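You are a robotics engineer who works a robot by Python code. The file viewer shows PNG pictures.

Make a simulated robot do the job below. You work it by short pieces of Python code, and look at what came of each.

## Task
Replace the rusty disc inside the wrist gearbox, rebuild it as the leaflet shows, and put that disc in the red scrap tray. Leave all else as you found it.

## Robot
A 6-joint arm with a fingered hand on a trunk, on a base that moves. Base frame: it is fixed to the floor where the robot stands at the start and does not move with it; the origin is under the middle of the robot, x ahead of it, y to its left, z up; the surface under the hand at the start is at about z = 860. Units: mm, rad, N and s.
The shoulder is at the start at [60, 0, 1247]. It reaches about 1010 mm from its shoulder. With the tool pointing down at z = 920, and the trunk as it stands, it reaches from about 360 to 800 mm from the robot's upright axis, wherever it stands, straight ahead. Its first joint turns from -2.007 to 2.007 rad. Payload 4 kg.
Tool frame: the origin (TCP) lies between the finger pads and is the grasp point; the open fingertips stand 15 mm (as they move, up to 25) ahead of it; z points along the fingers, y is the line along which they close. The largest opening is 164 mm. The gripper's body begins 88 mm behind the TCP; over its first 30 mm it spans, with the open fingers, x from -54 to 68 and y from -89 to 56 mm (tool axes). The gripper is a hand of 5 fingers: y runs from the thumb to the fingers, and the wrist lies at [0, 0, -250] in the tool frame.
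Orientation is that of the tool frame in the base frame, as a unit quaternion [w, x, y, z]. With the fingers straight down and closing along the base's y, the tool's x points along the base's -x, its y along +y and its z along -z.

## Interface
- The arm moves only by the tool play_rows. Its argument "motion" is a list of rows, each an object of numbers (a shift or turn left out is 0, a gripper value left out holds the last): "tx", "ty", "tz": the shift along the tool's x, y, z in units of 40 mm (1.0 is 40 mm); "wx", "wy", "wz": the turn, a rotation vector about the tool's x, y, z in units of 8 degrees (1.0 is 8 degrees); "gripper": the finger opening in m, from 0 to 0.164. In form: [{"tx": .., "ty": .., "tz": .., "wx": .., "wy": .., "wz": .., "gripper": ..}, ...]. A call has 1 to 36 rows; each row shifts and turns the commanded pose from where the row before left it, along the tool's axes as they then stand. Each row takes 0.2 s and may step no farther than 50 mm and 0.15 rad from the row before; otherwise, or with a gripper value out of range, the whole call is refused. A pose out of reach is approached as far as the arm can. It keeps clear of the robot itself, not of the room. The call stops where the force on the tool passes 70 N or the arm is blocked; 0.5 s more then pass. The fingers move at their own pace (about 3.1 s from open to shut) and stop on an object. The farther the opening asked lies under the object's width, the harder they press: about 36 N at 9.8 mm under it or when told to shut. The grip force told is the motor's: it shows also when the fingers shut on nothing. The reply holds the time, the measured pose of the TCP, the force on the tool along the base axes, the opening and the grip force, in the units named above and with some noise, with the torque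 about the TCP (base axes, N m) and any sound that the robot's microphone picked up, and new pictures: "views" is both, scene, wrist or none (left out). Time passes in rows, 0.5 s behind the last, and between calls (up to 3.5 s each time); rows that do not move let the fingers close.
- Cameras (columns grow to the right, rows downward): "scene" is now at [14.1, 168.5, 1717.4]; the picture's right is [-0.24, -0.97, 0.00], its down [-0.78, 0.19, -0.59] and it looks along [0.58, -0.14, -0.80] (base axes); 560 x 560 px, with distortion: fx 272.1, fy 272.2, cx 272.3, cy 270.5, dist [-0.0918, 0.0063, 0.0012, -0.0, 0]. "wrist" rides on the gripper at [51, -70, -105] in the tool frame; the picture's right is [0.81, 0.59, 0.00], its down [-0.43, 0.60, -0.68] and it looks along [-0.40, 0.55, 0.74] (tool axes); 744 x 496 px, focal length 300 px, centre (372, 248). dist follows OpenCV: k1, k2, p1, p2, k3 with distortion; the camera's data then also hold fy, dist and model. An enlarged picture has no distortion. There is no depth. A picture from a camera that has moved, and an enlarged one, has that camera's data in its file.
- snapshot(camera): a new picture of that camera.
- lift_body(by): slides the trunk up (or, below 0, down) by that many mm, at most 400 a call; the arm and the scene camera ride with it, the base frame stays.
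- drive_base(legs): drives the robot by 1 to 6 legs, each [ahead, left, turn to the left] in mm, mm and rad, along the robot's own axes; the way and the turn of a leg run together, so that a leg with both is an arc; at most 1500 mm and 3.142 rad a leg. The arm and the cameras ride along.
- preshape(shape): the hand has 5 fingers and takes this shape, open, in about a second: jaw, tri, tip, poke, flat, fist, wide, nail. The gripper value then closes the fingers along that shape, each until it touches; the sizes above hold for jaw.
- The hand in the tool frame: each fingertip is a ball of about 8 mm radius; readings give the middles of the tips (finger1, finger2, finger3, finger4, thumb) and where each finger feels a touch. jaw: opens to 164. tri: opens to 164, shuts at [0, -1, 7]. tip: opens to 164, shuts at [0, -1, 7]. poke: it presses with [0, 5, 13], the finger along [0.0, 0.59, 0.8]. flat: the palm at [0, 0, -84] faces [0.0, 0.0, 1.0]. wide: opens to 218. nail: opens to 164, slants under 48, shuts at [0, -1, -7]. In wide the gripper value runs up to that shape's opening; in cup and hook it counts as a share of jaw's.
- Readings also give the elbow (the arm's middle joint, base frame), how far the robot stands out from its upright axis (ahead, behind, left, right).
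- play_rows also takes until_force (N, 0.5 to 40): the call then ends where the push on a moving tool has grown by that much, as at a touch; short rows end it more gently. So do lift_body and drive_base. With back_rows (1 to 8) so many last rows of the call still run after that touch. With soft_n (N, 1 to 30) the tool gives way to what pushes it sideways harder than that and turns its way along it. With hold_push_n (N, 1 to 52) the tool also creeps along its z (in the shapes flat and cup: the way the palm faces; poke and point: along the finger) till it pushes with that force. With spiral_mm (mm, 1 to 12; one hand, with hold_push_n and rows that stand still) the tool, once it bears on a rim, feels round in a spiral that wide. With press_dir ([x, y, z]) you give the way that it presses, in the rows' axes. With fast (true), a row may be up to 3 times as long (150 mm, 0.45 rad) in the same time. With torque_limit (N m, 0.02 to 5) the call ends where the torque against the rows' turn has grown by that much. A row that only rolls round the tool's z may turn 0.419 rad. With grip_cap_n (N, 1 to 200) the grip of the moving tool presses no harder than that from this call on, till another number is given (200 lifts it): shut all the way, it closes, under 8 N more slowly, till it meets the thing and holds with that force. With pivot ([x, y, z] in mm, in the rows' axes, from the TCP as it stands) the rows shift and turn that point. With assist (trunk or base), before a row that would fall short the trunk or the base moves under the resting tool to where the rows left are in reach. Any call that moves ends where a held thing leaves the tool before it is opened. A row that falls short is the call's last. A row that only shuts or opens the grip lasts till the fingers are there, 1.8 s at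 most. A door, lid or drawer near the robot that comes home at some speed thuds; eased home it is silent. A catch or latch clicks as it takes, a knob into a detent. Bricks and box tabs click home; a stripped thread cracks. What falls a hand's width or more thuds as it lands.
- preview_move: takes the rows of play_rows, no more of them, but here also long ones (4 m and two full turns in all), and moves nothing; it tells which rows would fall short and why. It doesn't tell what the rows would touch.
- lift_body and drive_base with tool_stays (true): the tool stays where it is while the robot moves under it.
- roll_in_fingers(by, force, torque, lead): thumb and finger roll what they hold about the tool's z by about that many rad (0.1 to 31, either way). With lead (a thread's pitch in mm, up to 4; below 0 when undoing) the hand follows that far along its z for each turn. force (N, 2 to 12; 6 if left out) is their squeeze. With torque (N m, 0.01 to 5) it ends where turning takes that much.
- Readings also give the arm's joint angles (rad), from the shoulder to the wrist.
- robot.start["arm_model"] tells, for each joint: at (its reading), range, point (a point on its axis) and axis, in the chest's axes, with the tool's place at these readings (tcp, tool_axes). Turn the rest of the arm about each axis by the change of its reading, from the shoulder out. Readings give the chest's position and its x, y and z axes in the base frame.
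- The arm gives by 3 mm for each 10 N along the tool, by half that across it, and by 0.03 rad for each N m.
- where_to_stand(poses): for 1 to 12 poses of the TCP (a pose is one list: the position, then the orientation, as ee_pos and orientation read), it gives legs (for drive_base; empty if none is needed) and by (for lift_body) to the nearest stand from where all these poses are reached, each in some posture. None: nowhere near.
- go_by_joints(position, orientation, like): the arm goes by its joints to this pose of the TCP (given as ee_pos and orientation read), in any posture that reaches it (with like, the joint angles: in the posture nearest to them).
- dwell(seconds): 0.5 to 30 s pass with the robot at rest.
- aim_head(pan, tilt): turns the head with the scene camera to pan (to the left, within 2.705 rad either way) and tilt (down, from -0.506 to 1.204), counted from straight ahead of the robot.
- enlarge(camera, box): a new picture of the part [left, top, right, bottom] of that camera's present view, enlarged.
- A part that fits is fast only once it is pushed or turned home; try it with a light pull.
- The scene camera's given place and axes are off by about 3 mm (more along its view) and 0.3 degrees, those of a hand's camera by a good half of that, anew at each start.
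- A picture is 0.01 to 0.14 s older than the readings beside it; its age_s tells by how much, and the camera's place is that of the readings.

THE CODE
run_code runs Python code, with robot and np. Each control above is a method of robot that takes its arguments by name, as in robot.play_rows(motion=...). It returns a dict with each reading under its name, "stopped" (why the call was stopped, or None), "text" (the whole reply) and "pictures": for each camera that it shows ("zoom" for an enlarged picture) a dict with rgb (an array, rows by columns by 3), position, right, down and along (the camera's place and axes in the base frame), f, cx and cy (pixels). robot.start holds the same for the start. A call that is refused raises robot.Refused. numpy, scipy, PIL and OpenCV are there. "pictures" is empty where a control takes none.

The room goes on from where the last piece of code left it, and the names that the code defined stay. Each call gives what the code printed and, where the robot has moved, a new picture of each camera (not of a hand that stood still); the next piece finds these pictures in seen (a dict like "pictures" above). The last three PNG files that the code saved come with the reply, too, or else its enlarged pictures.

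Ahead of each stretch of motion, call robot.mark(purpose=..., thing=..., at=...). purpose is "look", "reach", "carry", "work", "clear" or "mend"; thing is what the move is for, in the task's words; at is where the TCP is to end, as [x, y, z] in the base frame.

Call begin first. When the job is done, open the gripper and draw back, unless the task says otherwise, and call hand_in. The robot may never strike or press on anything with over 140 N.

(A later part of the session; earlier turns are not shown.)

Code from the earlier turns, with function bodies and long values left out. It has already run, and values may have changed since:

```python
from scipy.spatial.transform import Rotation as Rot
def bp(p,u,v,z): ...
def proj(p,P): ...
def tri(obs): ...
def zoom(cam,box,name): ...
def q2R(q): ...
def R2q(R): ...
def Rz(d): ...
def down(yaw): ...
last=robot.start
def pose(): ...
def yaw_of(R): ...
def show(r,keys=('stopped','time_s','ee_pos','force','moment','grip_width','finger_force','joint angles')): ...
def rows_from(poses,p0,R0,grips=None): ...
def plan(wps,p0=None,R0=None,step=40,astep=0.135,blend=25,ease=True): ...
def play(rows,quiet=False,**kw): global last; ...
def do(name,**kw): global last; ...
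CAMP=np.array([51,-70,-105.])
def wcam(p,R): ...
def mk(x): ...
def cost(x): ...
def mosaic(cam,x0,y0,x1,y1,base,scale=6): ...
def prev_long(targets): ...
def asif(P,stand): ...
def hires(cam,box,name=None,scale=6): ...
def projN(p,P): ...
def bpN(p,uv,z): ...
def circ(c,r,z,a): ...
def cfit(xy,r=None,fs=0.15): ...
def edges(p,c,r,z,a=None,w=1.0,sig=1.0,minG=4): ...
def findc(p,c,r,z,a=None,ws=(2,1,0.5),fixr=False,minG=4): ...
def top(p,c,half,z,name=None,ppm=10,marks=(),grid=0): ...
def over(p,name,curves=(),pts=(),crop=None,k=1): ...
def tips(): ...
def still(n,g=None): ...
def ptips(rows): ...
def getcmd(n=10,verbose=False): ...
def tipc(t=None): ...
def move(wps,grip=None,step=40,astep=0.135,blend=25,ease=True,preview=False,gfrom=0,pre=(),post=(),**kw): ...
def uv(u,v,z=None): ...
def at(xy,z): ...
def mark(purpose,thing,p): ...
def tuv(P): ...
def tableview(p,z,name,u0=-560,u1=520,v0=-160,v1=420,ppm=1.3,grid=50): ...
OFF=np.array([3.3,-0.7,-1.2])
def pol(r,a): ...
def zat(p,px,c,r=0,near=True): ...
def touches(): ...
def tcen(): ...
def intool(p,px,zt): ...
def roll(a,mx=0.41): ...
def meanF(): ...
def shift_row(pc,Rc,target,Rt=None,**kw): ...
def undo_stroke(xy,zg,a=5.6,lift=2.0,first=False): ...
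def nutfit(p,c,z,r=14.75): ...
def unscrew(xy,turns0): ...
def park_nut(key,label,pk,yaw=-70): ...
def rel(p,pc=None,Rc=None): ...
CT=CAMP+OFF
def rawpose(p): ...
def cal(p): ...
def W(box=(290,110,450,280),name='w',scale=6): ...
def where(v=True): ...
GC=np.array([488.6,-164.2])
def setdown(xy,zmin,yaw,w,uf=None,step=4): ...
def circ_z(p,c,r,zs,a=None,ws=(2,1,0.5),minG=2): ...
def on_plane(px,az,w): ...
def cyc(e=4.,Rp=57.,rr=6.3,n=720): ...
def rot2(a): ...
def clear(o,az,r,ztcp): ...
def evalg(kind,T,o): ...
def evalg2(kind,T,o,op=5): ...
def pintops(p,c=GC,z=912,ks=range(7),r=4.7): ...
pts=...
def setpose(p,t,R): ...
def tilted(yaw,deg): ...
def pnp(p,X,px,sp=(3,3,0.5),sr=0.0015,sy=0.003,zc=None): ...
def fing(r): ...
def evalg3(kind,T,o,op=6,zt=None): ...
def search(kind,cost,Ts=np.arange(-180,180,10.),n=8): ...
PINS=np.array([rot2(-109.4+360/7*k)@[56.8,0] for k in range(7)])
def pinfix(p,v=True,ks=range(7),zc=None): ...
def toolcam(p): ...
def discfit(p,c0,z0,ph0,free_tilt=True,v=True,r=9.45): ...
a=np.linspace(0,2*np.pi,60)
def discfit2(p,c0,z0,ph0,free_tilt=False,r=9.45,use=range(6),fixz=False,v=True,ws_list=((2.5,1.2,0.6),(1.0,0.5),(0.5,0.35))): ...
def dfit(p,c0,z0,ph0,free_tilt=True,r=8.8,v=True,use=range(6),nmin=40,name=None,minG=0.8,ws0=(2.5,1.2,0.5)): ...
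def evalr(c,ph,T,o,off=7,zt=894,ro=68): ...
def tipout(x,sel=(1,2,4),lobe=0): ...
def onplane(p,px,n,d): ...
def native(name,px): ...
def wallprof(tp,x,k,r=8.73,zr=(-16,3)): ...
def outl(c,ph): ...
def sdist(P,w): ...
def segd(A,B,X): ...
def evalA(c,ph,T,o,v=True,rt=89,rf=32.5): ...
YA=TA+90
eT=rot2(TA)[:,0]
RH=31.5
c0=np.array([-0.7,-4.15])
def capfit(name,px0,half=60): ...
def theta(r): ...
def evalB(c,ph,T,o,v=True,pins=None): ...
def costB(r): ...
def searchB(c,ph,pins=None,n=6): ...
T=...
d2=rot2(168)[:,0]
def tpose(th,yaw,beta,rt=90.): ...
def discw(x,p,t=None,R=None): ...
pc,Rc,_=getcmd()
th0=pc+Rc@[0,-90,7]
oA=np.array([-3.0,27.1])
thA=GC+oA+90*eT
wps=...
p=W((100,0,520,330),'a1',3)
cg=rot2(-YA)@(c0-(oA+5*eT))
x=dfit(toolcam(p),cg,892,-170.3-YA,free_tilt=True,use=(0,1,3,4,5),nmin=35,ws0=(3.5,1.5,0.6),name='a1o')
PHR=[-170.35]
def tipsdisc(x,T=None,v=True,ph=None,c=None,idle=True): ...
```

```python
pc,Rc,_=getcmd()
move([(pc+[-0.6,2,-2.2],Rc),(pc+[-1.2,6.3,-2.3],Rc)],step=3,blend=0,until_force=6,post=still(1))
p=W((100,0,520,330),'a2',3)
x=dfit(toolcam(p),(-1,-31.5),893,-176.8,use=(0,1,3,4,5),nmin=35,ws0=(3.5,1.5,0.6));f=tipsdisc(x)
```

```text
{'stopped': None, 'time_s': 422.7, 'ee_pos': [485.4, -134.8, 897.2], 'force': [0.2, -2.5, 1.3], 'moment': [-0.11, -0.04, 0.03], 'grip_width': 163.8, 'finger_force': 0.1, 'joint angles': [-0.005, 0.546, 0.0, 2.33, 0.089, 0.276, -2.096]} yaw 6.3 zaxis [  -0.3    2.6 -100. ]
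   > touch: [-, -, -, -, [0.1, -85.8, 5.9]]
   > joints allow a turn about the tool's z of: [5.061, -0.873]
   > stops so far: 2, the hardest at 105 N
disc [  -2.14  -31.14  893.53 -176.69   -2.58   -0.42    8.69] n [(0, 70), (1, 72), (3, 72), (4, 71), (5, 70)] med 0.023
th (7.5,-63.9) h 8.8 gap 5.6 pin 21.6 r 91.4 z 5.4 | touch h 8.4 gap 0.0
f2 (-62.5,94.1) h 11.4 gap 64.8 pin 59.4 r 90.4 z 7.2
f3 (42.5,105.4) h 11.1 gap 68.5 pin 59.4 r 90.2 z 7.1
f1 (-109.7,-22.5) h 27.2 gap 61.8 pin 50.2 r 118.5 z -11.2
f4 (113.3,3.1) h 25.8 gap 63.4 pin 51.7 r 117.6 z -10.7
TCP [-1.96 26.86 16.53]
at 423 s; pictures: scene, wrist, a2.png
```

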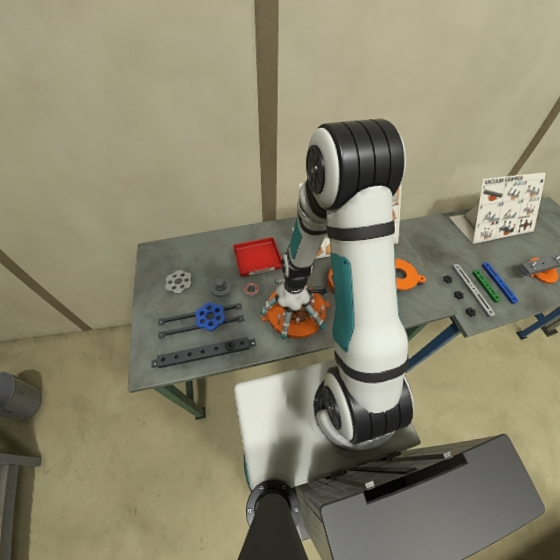

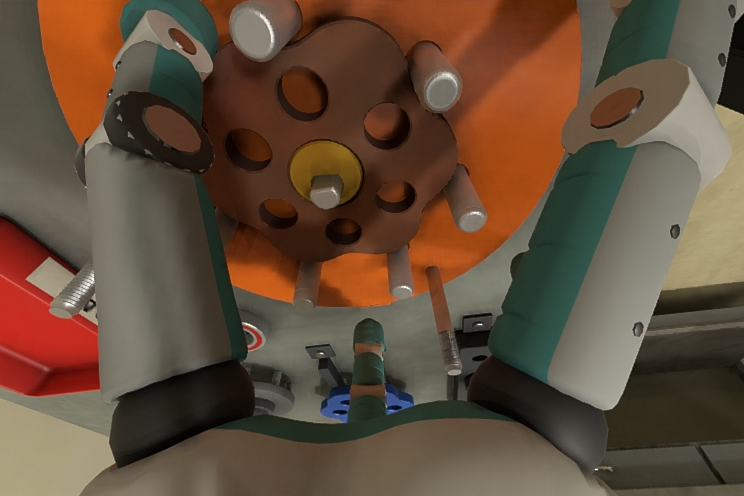

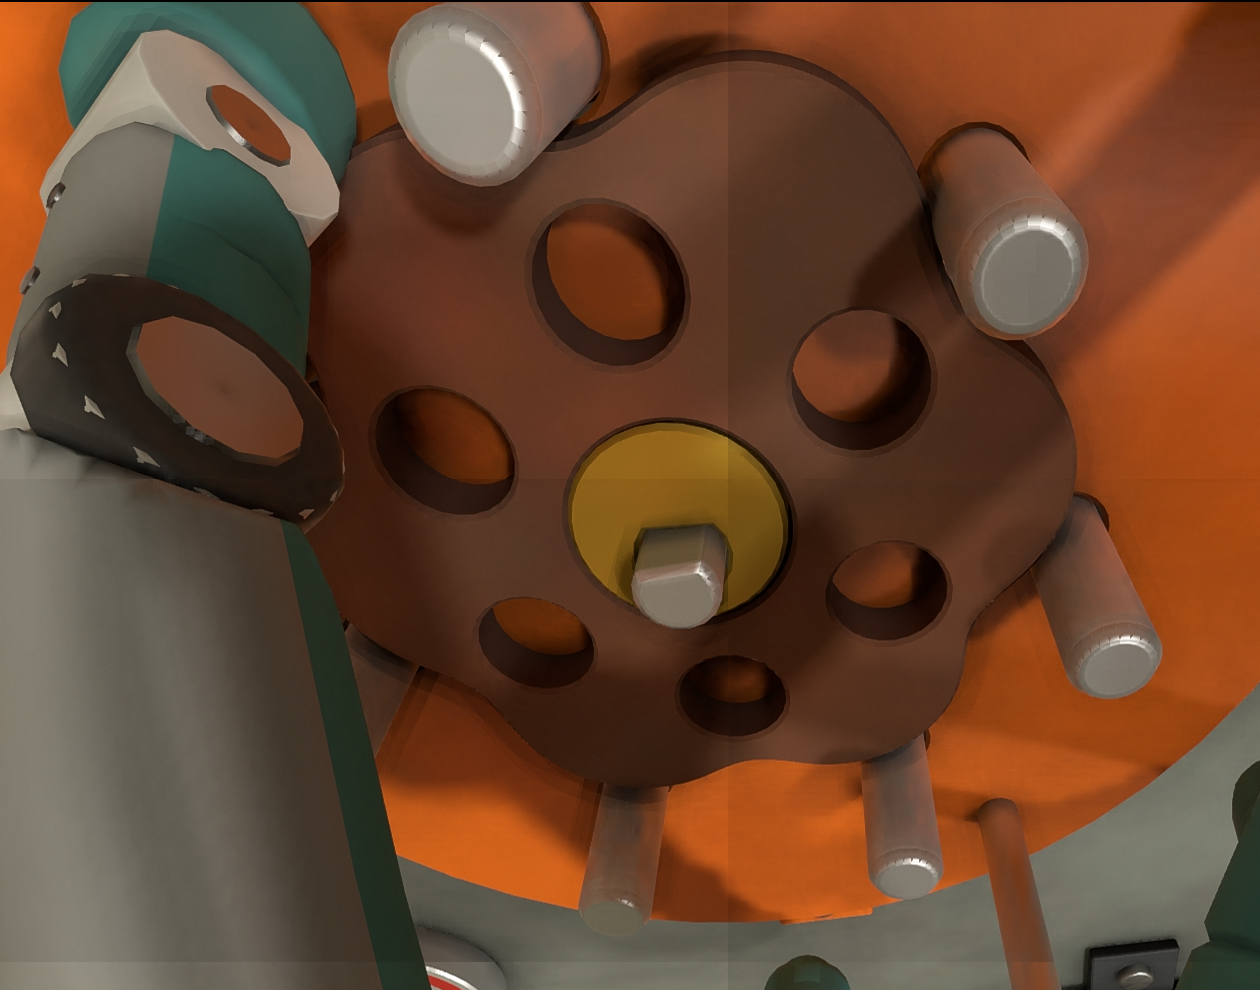

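```python
play([{'gripper':0.125,'tx':0.9/40}]+still(2),grip_cap_n=3)
p=W((100,0,520,330),'a3',3)
x=dfit(toolcam(p),(-1,-31.5),893.5,-176.8,use=(0,1,3,4,5),nmin=35,ws0=(3.5,1.5,0.6));f=tipsdisc(x)
```

```text
{'stopped': None, 'time_s': 428.2, 'ee_pos': [485.0, -136.9, 897.2], 'force': [1.4, -3.1, 0.9], 'moment': [-0.12, 0.01, 0.05], 'grip_width': 152.2, 'finger_force': 2.9, 'joint angles': [-0.002, 0.543, 0.0, 2.334, 0.089, 0.276, -2.1]} yaw 6.4 zaxis [  -0.3    2.6 -100. ]
   > mean force: [1.13, -2.69, 0.87]
   > touch: [-, -, -, -, [-0.3, -85.0, 5.4]]
   > joints allow a turn about the tool's z of: [5.061, -0.873]
   > stops so far: 2, the hardest at 105 N
disc [  -1.35  -30.53  892.97 -176.84   -2.56   -0.37    8.69] n [(0, 71), (1, 72), (3, 72), (4, 71), (5, 69)] med 0.028
th (6.6,-64.6) h 8.8 gap 6.3 pin 21.8 r 91.4 z 5.9 | touch h 9.5 gap -0.2
f2 (-56.3,84.2) h 11.2 gap 53.3 pin 48.6 r 78.8 z 7.7
f3 (36.0,94.1) h 10.6 gap 56.2 pin 48.1 r 78.0 z 7.9
f1 (-100.8,-18.3) h 18.0 gap 52.0 pin 41.1 r 107.6 z -1.4
f4 (102.3,5.5) h 18.1 gap 53.3 pin 41.4 r 107.0 z -2.2
TCP [-2.77 26.15 17.08]
at 429 s; pictures: scene, wrist, a3.png
```

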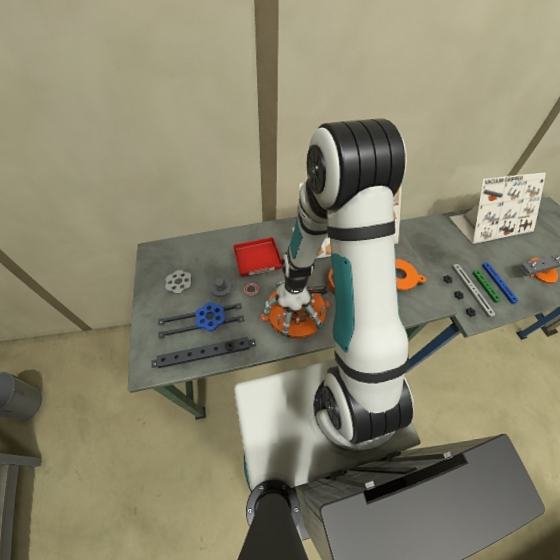

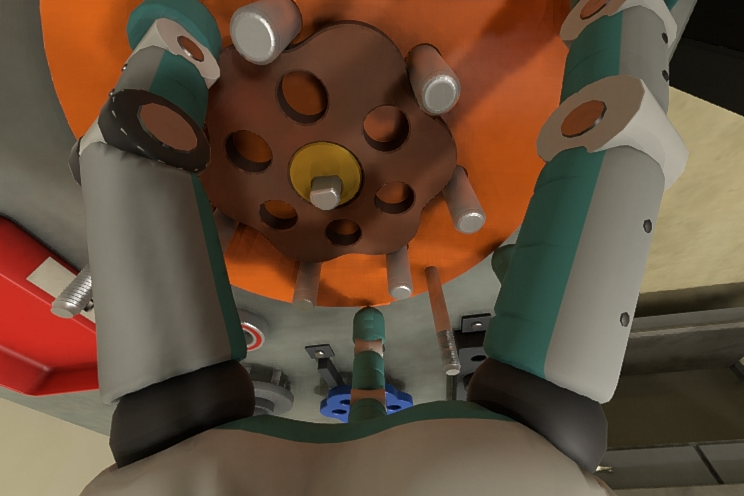

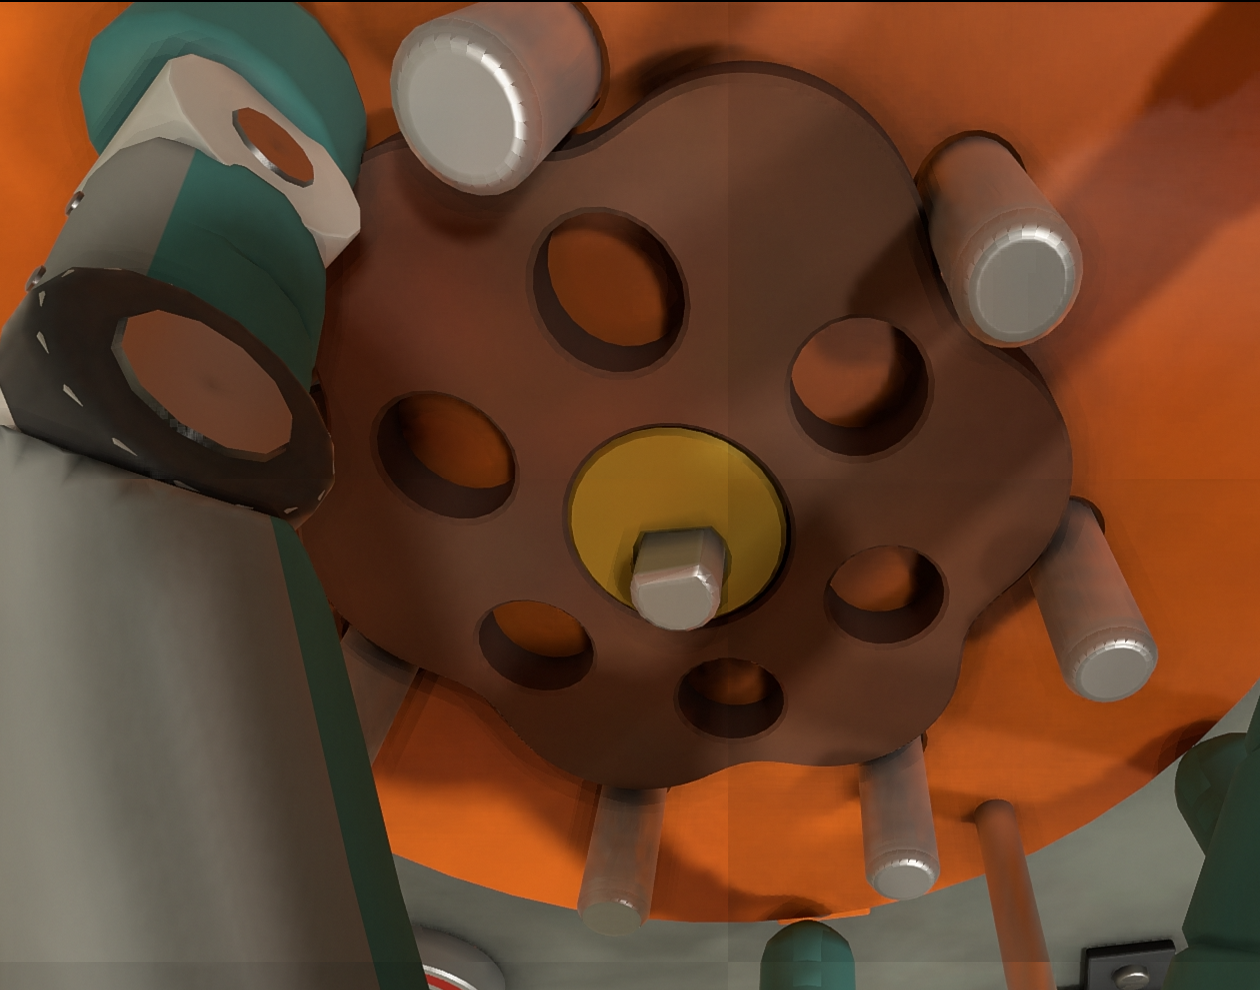

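```python
do('dwell',seconds=1.5)
print(tips())
```

```text
{'stopped': None, 'time_s': 432.2, 'ee_pos': [485.0, -136.9, 897.2], 'force': [0.6, -3.0, 0.0], 'moment': [-0.16, 0.0, 0.07], 'grip_width': 152.2, 'finger_force': 2.9, 'joint angles': [-0.002, 0.543, 0.0, 2.334, 0.089, 0.276, -2.1]} yaw 6.4 zaxis [  -0.3    2.6 -100. ]
   > mean force: [1.19, -3.32, 0.89]
   > touch: [-, -, -, -, [-0.2, -84.7, 5.7]]
   > stops so far: 2, the hardest at 105 N
[[ 102.4  -33.1   -1.4]
 [  46.6   63.6    7.7]
 [ -46.2   62.9    7.9]
 [-102.   -32.4   -2.2]
 [   0.9  -91.4    5.9]]
at 432 s; pictures: scene, wrist
```

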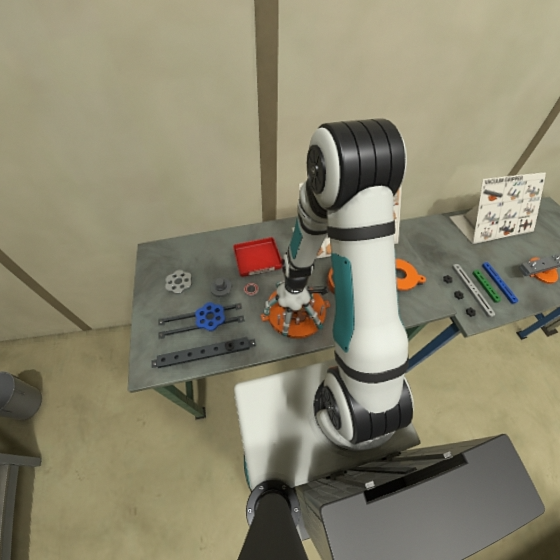

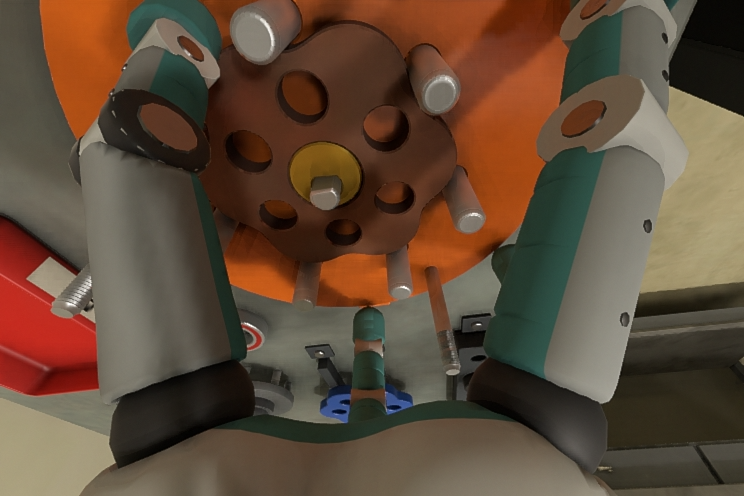

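```python
play([{'gripper':0.164,'ty':-1.6/40},{'gripper':0.164,'ty':-1.2/40,'tz':0.5/40},{'gripper':0.164}],quiet=True)
print(last['grip_width'],last['finger_force'],touches(),tips()[4])
play([{'gripper':0.118,'tx':0.01/40}]+still(1),grip_cap_n=9)
p=W((100,0,520,330),'a4',3)
x=dfit(toolcam(p),(-1,-28),893.5,-176.8,use=(0,1,3,4,5),nmin=35,ws0=(3.5,1.5,0.6));f=tipsdisc(x)
```

```text
163.2 0.0 [None, None, None, None, [0.3, -92.6, 12.4]] [  0.  -90.4   6.8]
{'stopped': None, 'time_s': 437.2, 'ee_pos': [485.3, -140.9, 896.8], 'force': [1.2, -10.1, 1.4], 'moment': [0.09, 0.04, 0.02], 'grip_width': 121.7, 'finger_force': 9.1, 'joint angles': [0.009, 0.546, 0.0, 2.328, 0.091, 0.274, -2.112]} yaw 6.4 zaxis [   0.1    2.6 -100. ]
   > mean force: [0.3, -4.16, 2.0]
   > touch: [-, [41.9, 50.7, 17.5], -, -, [0.1, -78.9, 4.9]]
   > joints allow a turn about the tool's z of: [5.061, -0.873]
   > stops so far: 2, the hardest at 105 N
disc [  -0.76  -24.84  893.47 -176.36   -2.64   -0.06    8.69] n [(0, 68), (1, 72), (3, 72), (4, 68), (5, 72)] med 0.025
th (5.5,-60.0) h 8.3 gap 1.6 pin 19.2 r 81.0 z 6.0 | touch h 9.5 gap -0.5
f2 (-45.2,67.5) h 9.9 gap 33.5 pin 31.3 r 63.4 z 7.9 | touch h 0.3 gap 36.2
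f3 (28.9,75.1) h 10.0 gap 36.6 pin 30.8 r 62.9 z 7.8
f1 (-95.0,-21.0) h 13.1 gap 47.2 pin 35.4 r 101.4 z 2.6
f4 (97.2,-0.3) h 13.2 gap 46.9 pin 35.2 r 101.9 z 2.4
TCP [-2.52 20.45 16.46]
at 437 s; pictures: scene, wrist, a4.png
```

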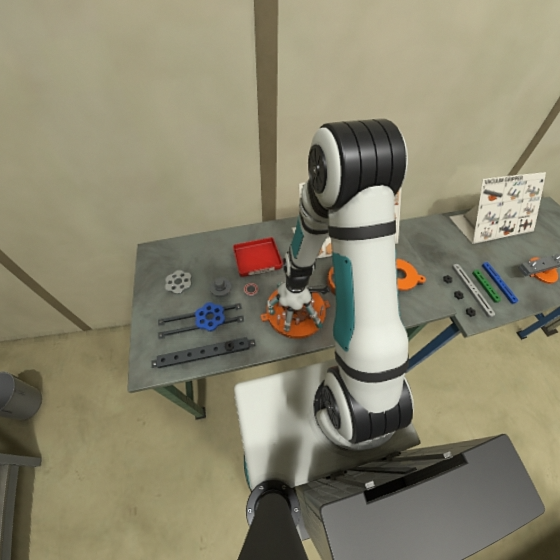

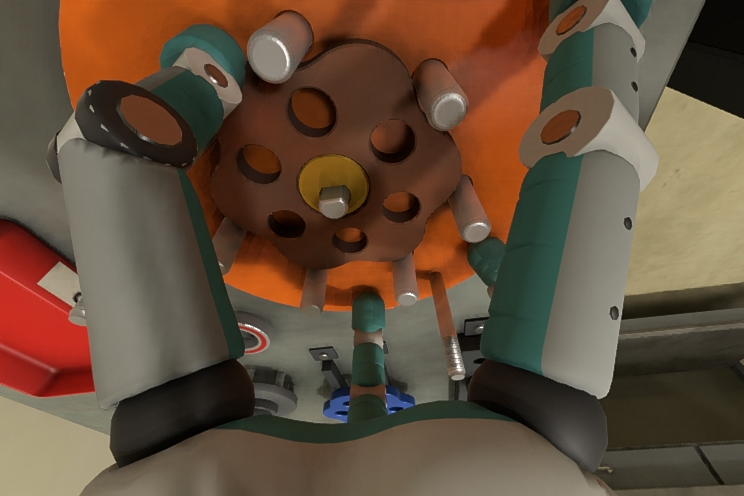

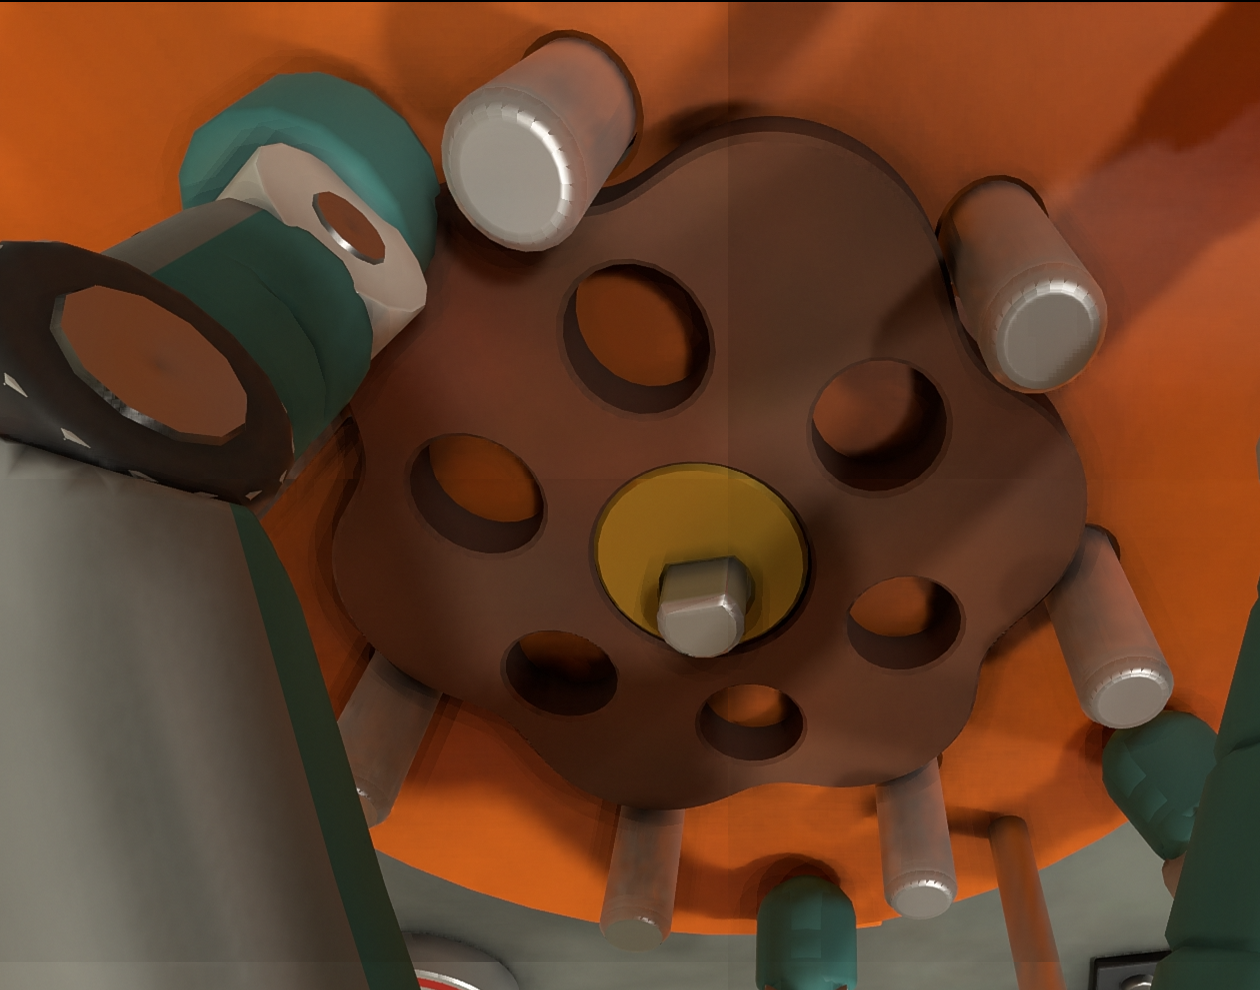

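```python
TE=PHR[0]+90;YE=TE+90;eE=rot2(TE)[:,0]
rE=51.3;tE=GC+c0+(31.5/np.tan(np.radians(36)))*eE;print(TE,YE,tE-GC)
mark('mend','rusty disc',at(tE,898))
play([{'gripper':0.164}],quiet=True)
pc,Rc,_=getcmd()
move([(pc+[0,-1,42],down(YA))],step=18,quiet=True)
wps=[(at(tE,939),down(YE))]
move(wps,grip=2*rE-16,step=9,quiet=True)
move([(at(tE,912),down(YE))],step=12,post=still(1))
print(tips())
p=W((200,90,560,400),'e1',3)
x=dfit(toolcam(p),(0,43.4),878,-180,nmin=35,ws0=(3.5,1.5,0.6),name='e1o');f=tipsdisc(x)
```

```text
-80.35 9.650000000000006 [  6.57 -46.89]
{'stopped': None, 'time_s': 443.6, 'ee_pos': [495.1, -211.4, 911.9], 'force': [-0.4, -0.5, -0.1], 'moment': [0.02, -0.01, -0.01], 'grip_width': 86.3, 'finger_force': 0.1, 'joint angles': [0.155, 0.548, 0.0, 2.232, 0.003, 0.36, -2.231]} yaw 9.8 zaxis [  -0.     0.2 -100. ]
   > joints allow a turn about the tool's z of: [5.236, -0.698]
   > stops so far: 2, the hardest at 105 N
[[ 110.1  -35.3   -8.2]
 [  29.4   42.3    6. ]
 [ -30.1   41.3    6.8]
 [-112.6  -36.6  -11.1]
 [   0.1  -51.1    7.2]]
disc [   0.16   47.51  876.64 -179.4    -0.23   -0.47    8.65] n [(0, 47), (1, 55), (2, 71), (3, 52), (4, 72), (5, 48)] med 0.030
th (14.6,-101.6) h 25.2 gap 44.0 pin 49.6 r 51.1 z 7.2
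f2 (-29.0,-14.0) h 26.8 gap -17.6 pin 19.1 r 51.5 z 6.0
f3 (29.9,-5.6) h 25.7 gap -17.5 pin 20.5 r 51.1 z 6.8
f1 (-96.4,-103.3) h 41.2 gap 83.4 pin 86.1 r 115.6 z -8.2
f4 (123.7,-69.6) h 43.0 gap 86.2 pin 86.3 r 118.4 z -11.1
TCP [  6.72 -51.13  32.52]
at 444 s; pictures: scene, wrist, e1.png, e1o.png
```

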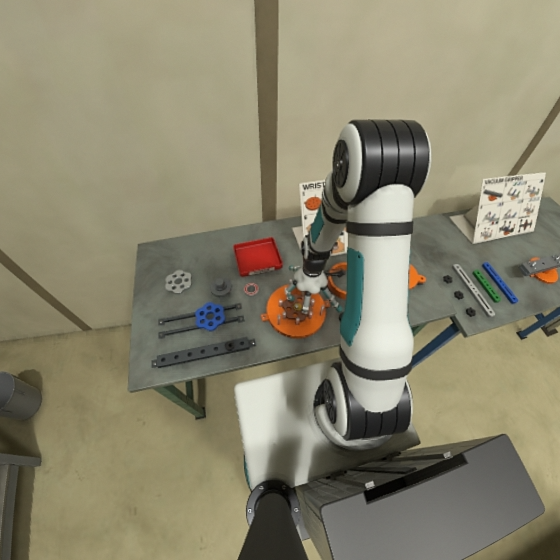

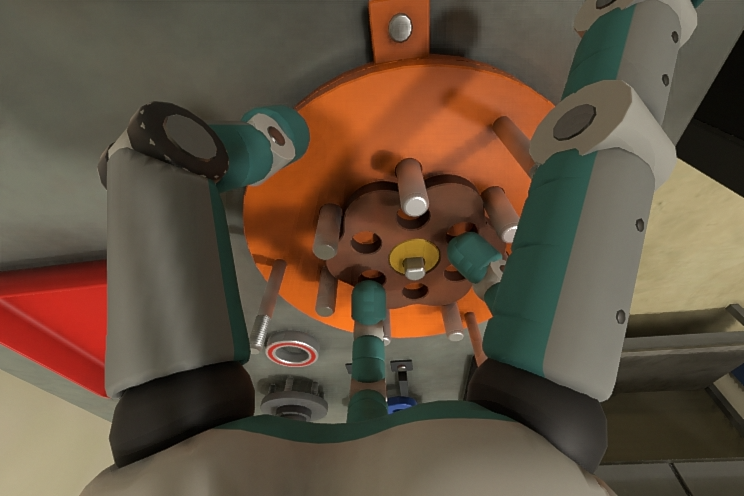

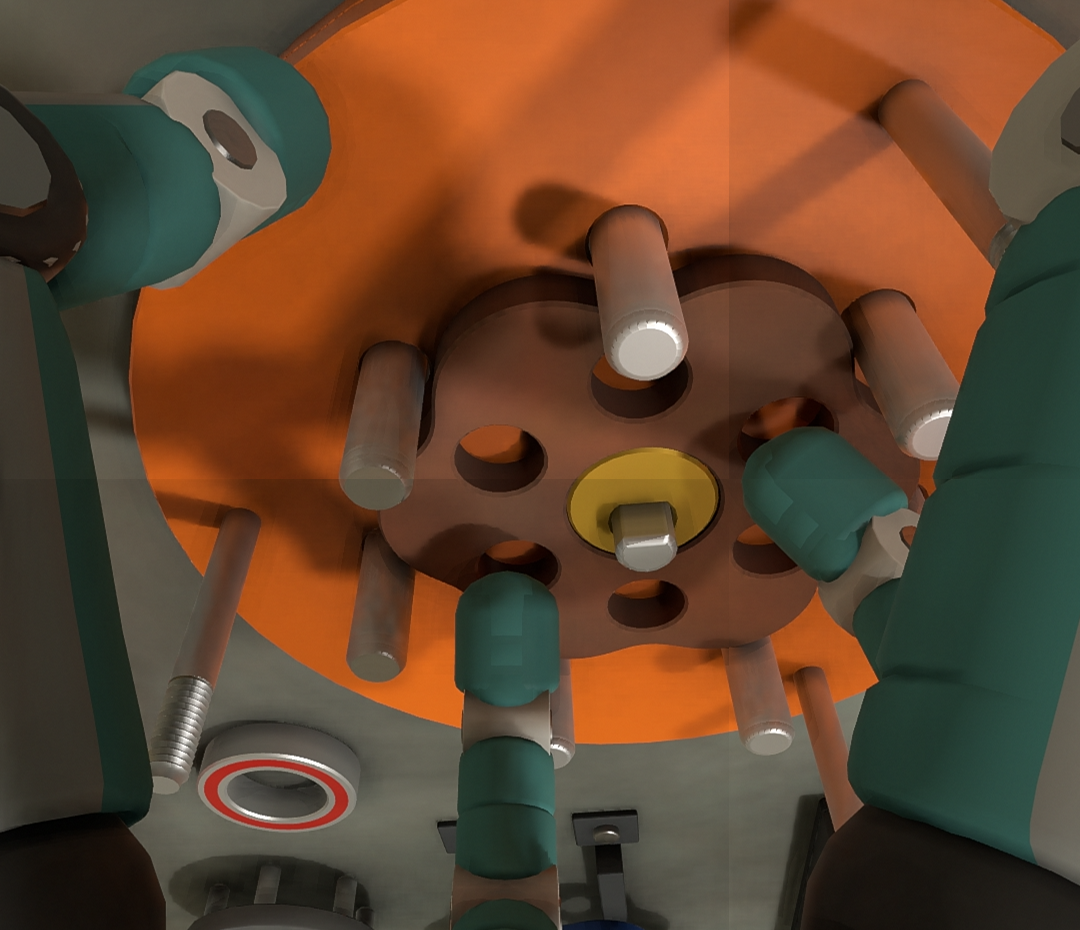

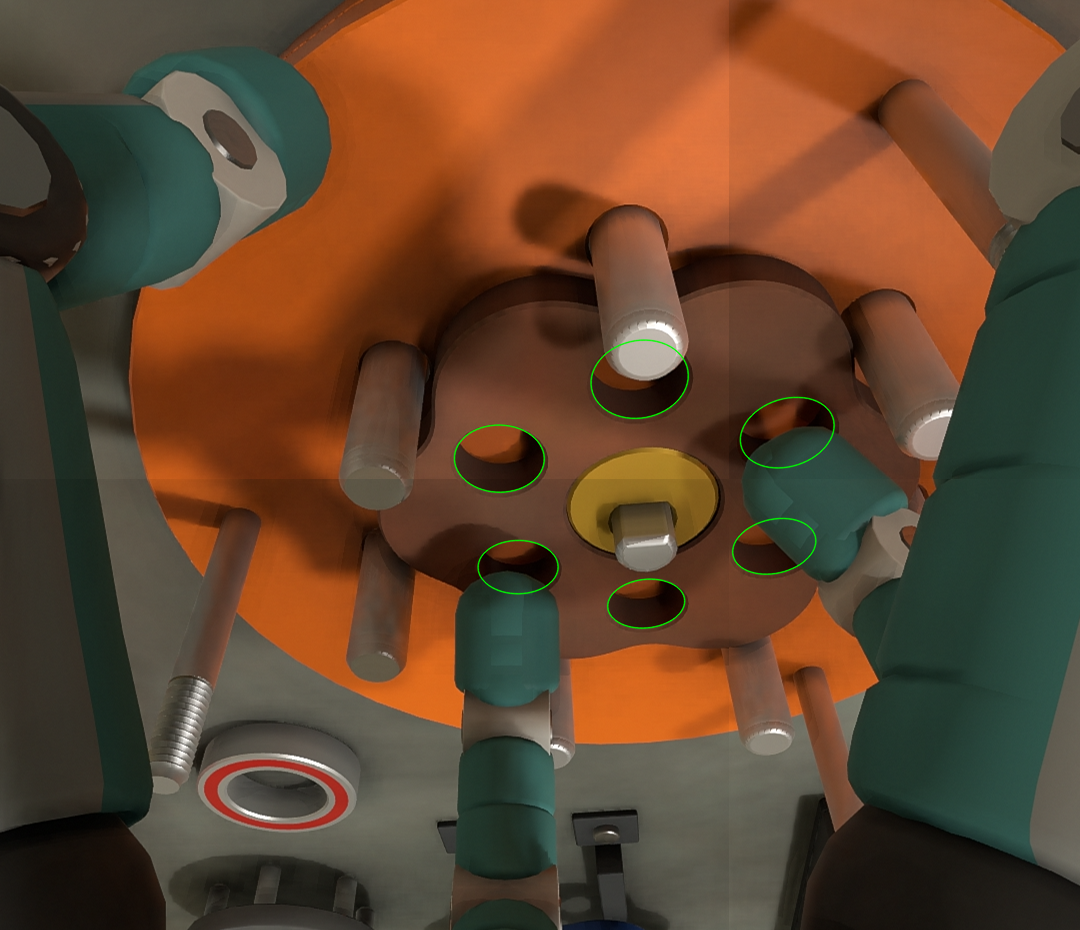

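```python
import inspect
print(last['text'])
p=W((0,0,744,496),'e2',2)
```

```text
time_s: 443.6
ee_pos: [495.1, -211.4, 911.9]
orientation: [0.0, -0.085, 0.996, 0.001]
force: [-0.4, -0.5, -0.1]
moment: [0.02, -0.01, -0.01]
grip_width: 86.3
finger_force: 0.1
shape: nail
fingertips: [[110.1, -35.3, -8.2], [29.4, 42.3, 6.0], [-30.1, 41.3, 6.8], [-112.6, -36.6, -11.1], [0.1, -51.1, 7.2]]
joint angles: [0.155, 0.548, 0.0, 2.232, 0.003, 0.36, -2.231]
elbow: [332.9, -129.0, 1528.4]
joints allow a turn about the tool's z of: [5.236, -0.698]
trunk travel left (down, up): [-775.0, 215.0]
robot x, y, heading: [87.1, -4.8, -0.332]
stands out: [582.0, 329.0, 319.0, 314.0]
chest position: [89.0, -6.9, 1246.7]
chest axes: [[0.9456, -0.3254, -0.0014], [0.3254, 0.9456, -0.0006], [0.0015, 0.0001, 1.0]]
head pan, tilt: [-0.241, 0.934]
stops so far: 2, the hardest at 105 N
at 444 s; pictures: e2.png
```

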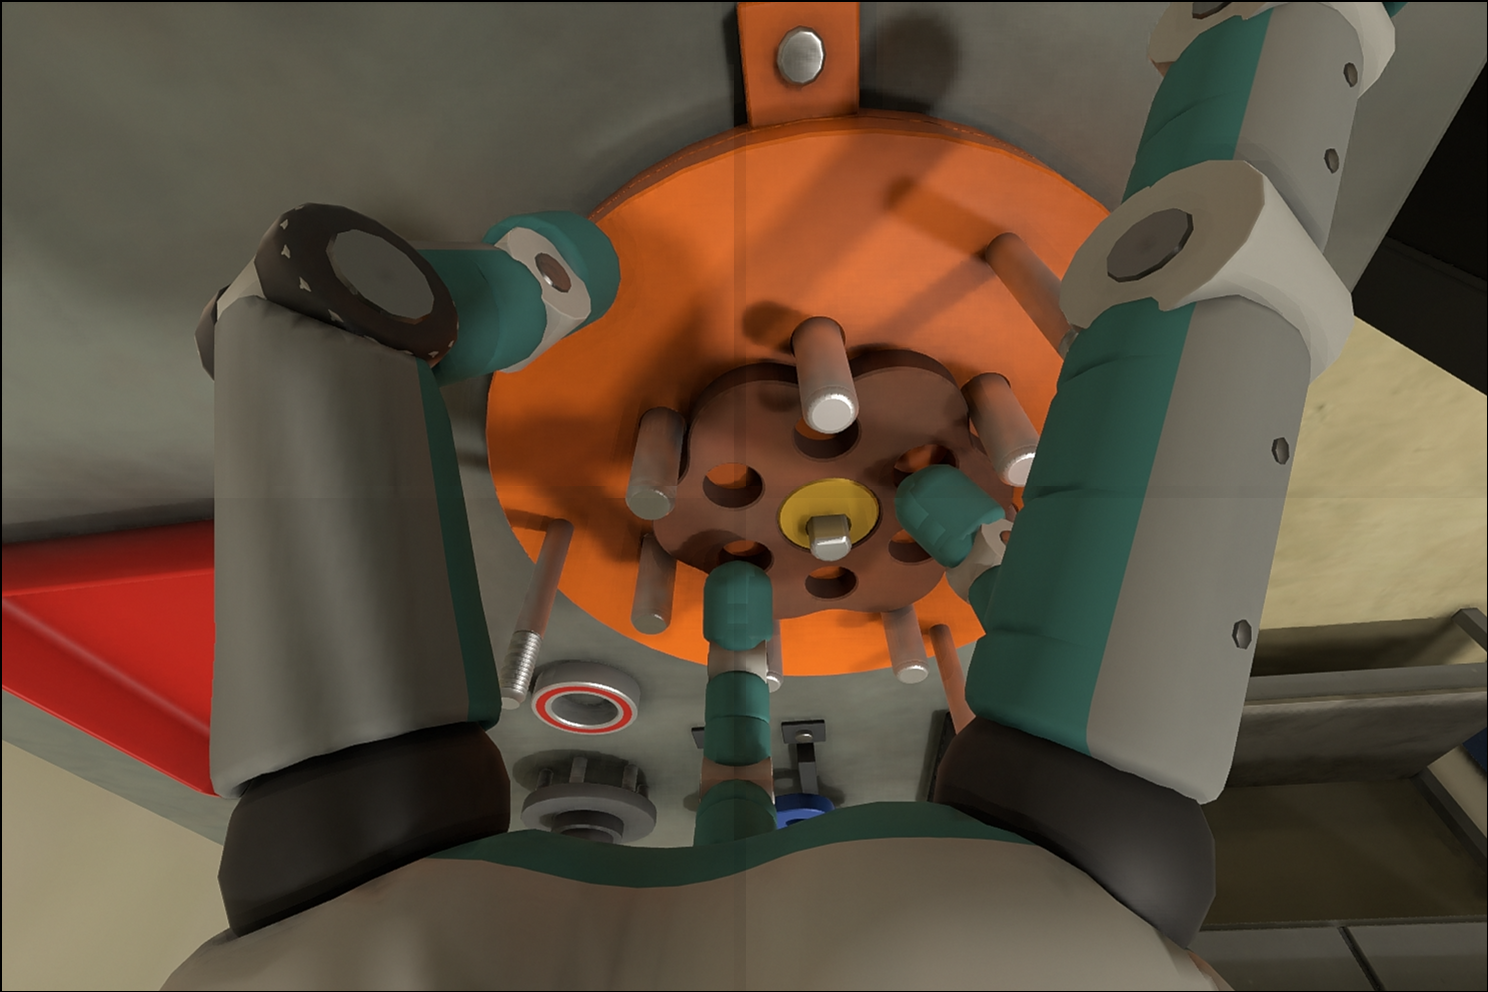

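```python
p=W((320,190,540,340),'e3',6)
q=toolcam(p)
x=dfit(q,(0.16,47.5),876.6,-179.4,name='e3o')
x2=dfit(q,(0.16,47.5),876.6,-179.4,free_tilt=False)
t,R,pc,Rc=where()
# in the work frame
xw=dfit(p,c0,890,-170.35,free_tilt=False)
print('rel GC',xw[:2]-GC[:2])
T=tips();print(T)
# project tips in the picture
pts=[np.array([-w[0],w[1],900-w[2]]) for w in T[[1,2,4]]]
cur=[]
for P in pts:
    d=P-q['position'];d/=np.linalg.norm(d);u=np.cross(d,[0,0,1]);u/=np.linalg.norm(u);v=np.cross(d,u)
    cur.append(P+8*(np.cos(a)[:,None]*u+np.sin(a)[:,None]*v))
over(q,'e3t',curves=cur)
```

```text
disc [   0.14   47.55  876.7  -179.38   -0.18   -0.42    8.67] n [(0, 46), (1, 56), (2, 72), (3, 58), (4, 72), (5, 50)] med 0.023
disc [   0.17   47.57  876.69 -179.28   -0.     -0.      8.67] n [(0, 46), (1, 56), (2, 72), (3, 58), (4, 72), (5, 48)] med 0.047
true [ 494.74 -211.37  912.28] yaw 9.70 tilt [-0.09  0.08] | cmd [ 495.5  -211.31  911.87] yaw 9.69 | true-cmd [-0.76 -0.06  0.41]
Traceback (most recent call last):
  File "code144", line 8, in <module>
    xw=dfit(p,c0,890,-170.35,free_tilt=False)
  File "code113", line 21, in dfit
    s=least_squares(f,x,loss='cauchy',f_scale=0.15);x=s.x
  File "code113", line 20, in f
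    return np.r_[np.concatenate(out),x[4:6]*(0.05 if free_tilt else 30)]
                 ~~~~~~~~~~~~~~^^^^^
ValueError: need at least one array to concatenate
at 444 s; pictures: scene, wrist, e3.png, e3o.png
```

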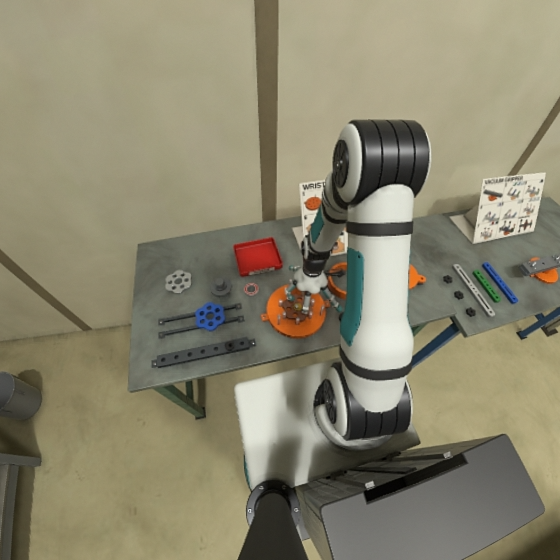

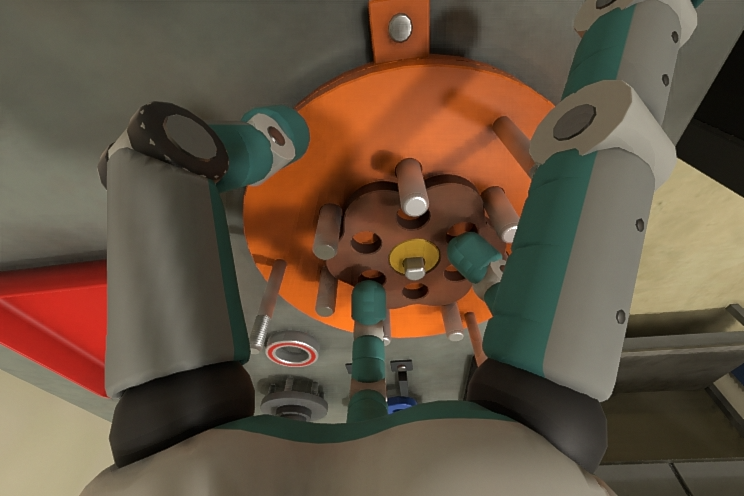

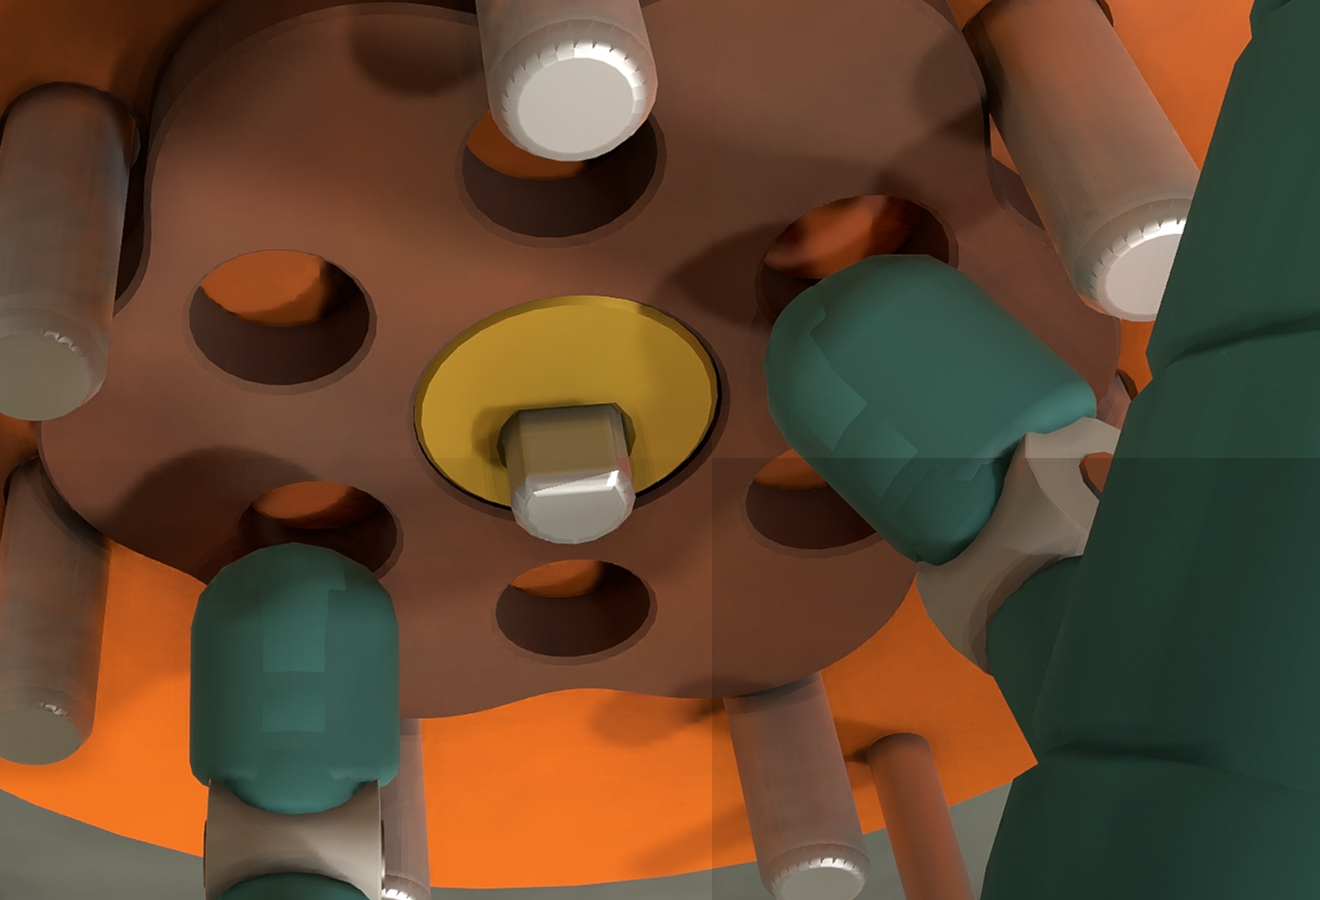

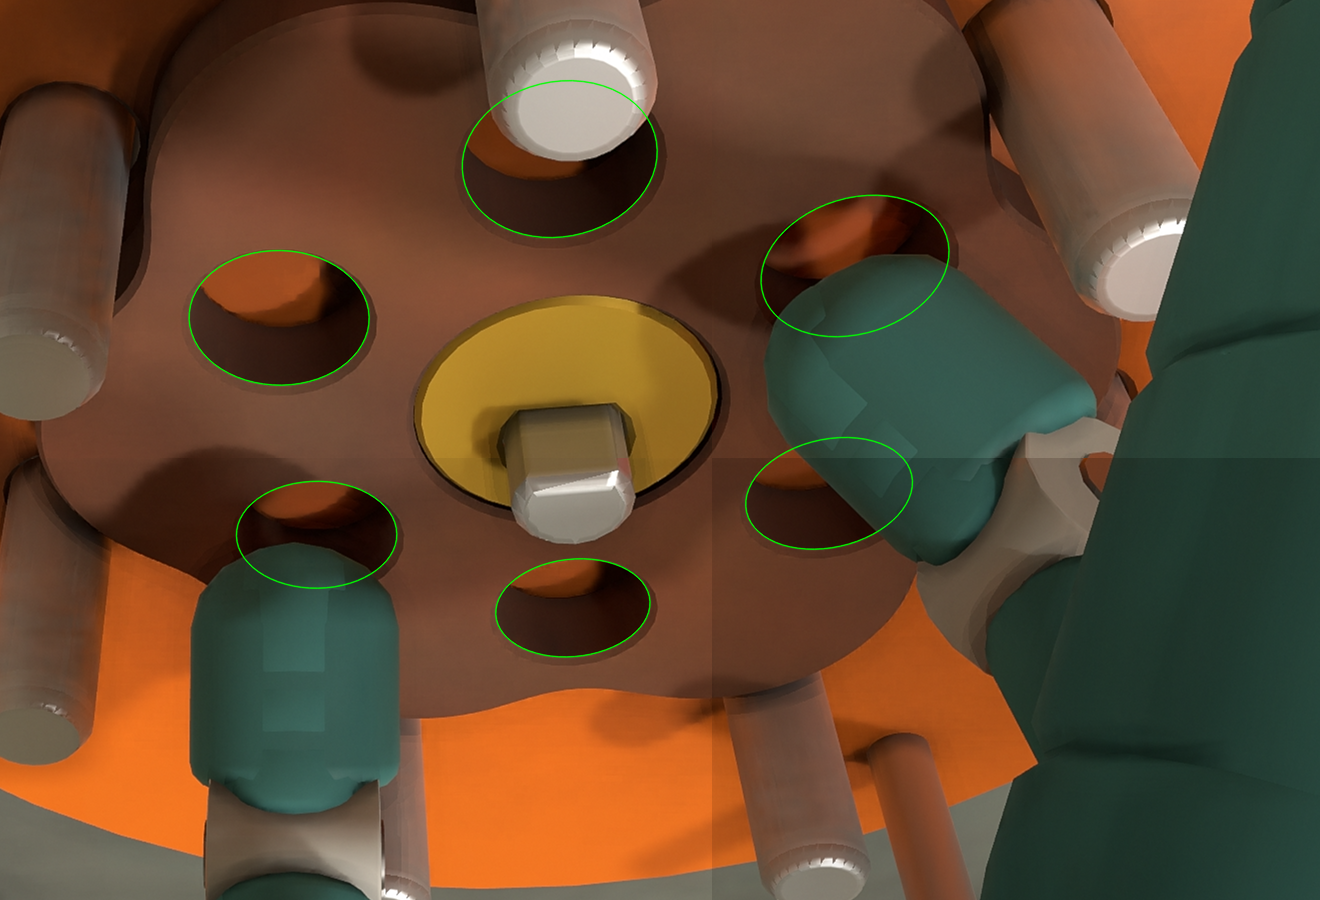

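```python
T=np.mean([np.array(robot.snapshot(camera='wrist').get('fingertips',tips())) for i in range(3)],0);print(T)
pts=[np.array([-w[0],w[1],900-w[2]]) for w in T[[1,2]]]
cur=[]
for P in pts:
    d=P-q['position'];d/=np.linalg.norm(d);u=np.cross(d,[0,0,1]);u/=np.linalg.norm(u);v=np.cross(d,u)
    cur.append(P+8*(np.cos(a)[:,None]*u+np.sin(a)[:,None]*v))
over(q,'e3t',curves=cur)
print(q['position'],CT,CAMP,OFF)
print(getcmd()[2])
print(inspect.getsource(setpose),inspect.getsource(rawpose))
```

```text
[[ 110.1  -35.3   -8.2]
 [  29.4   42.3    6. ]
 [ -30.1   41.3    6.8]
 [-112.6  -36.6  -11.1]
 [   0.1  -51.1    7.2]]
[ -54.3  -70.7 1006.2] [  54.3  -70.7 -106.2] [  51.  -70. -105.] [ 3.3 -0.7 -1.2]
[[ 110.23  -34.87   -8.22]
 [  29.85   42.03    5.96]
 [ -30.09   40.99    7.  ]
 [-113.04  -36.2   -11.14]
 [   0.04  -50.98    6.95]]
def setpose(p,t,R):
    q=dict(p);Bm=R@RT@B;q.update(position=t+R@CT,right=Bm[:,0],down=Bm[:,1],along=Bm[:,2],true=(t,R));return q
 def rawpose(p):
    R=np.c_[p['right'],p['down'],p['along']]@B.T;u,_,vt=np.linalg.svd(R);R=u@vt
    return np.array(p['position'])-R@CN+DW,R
at 444 s; pictures: scene, wrist, e3t.png
```

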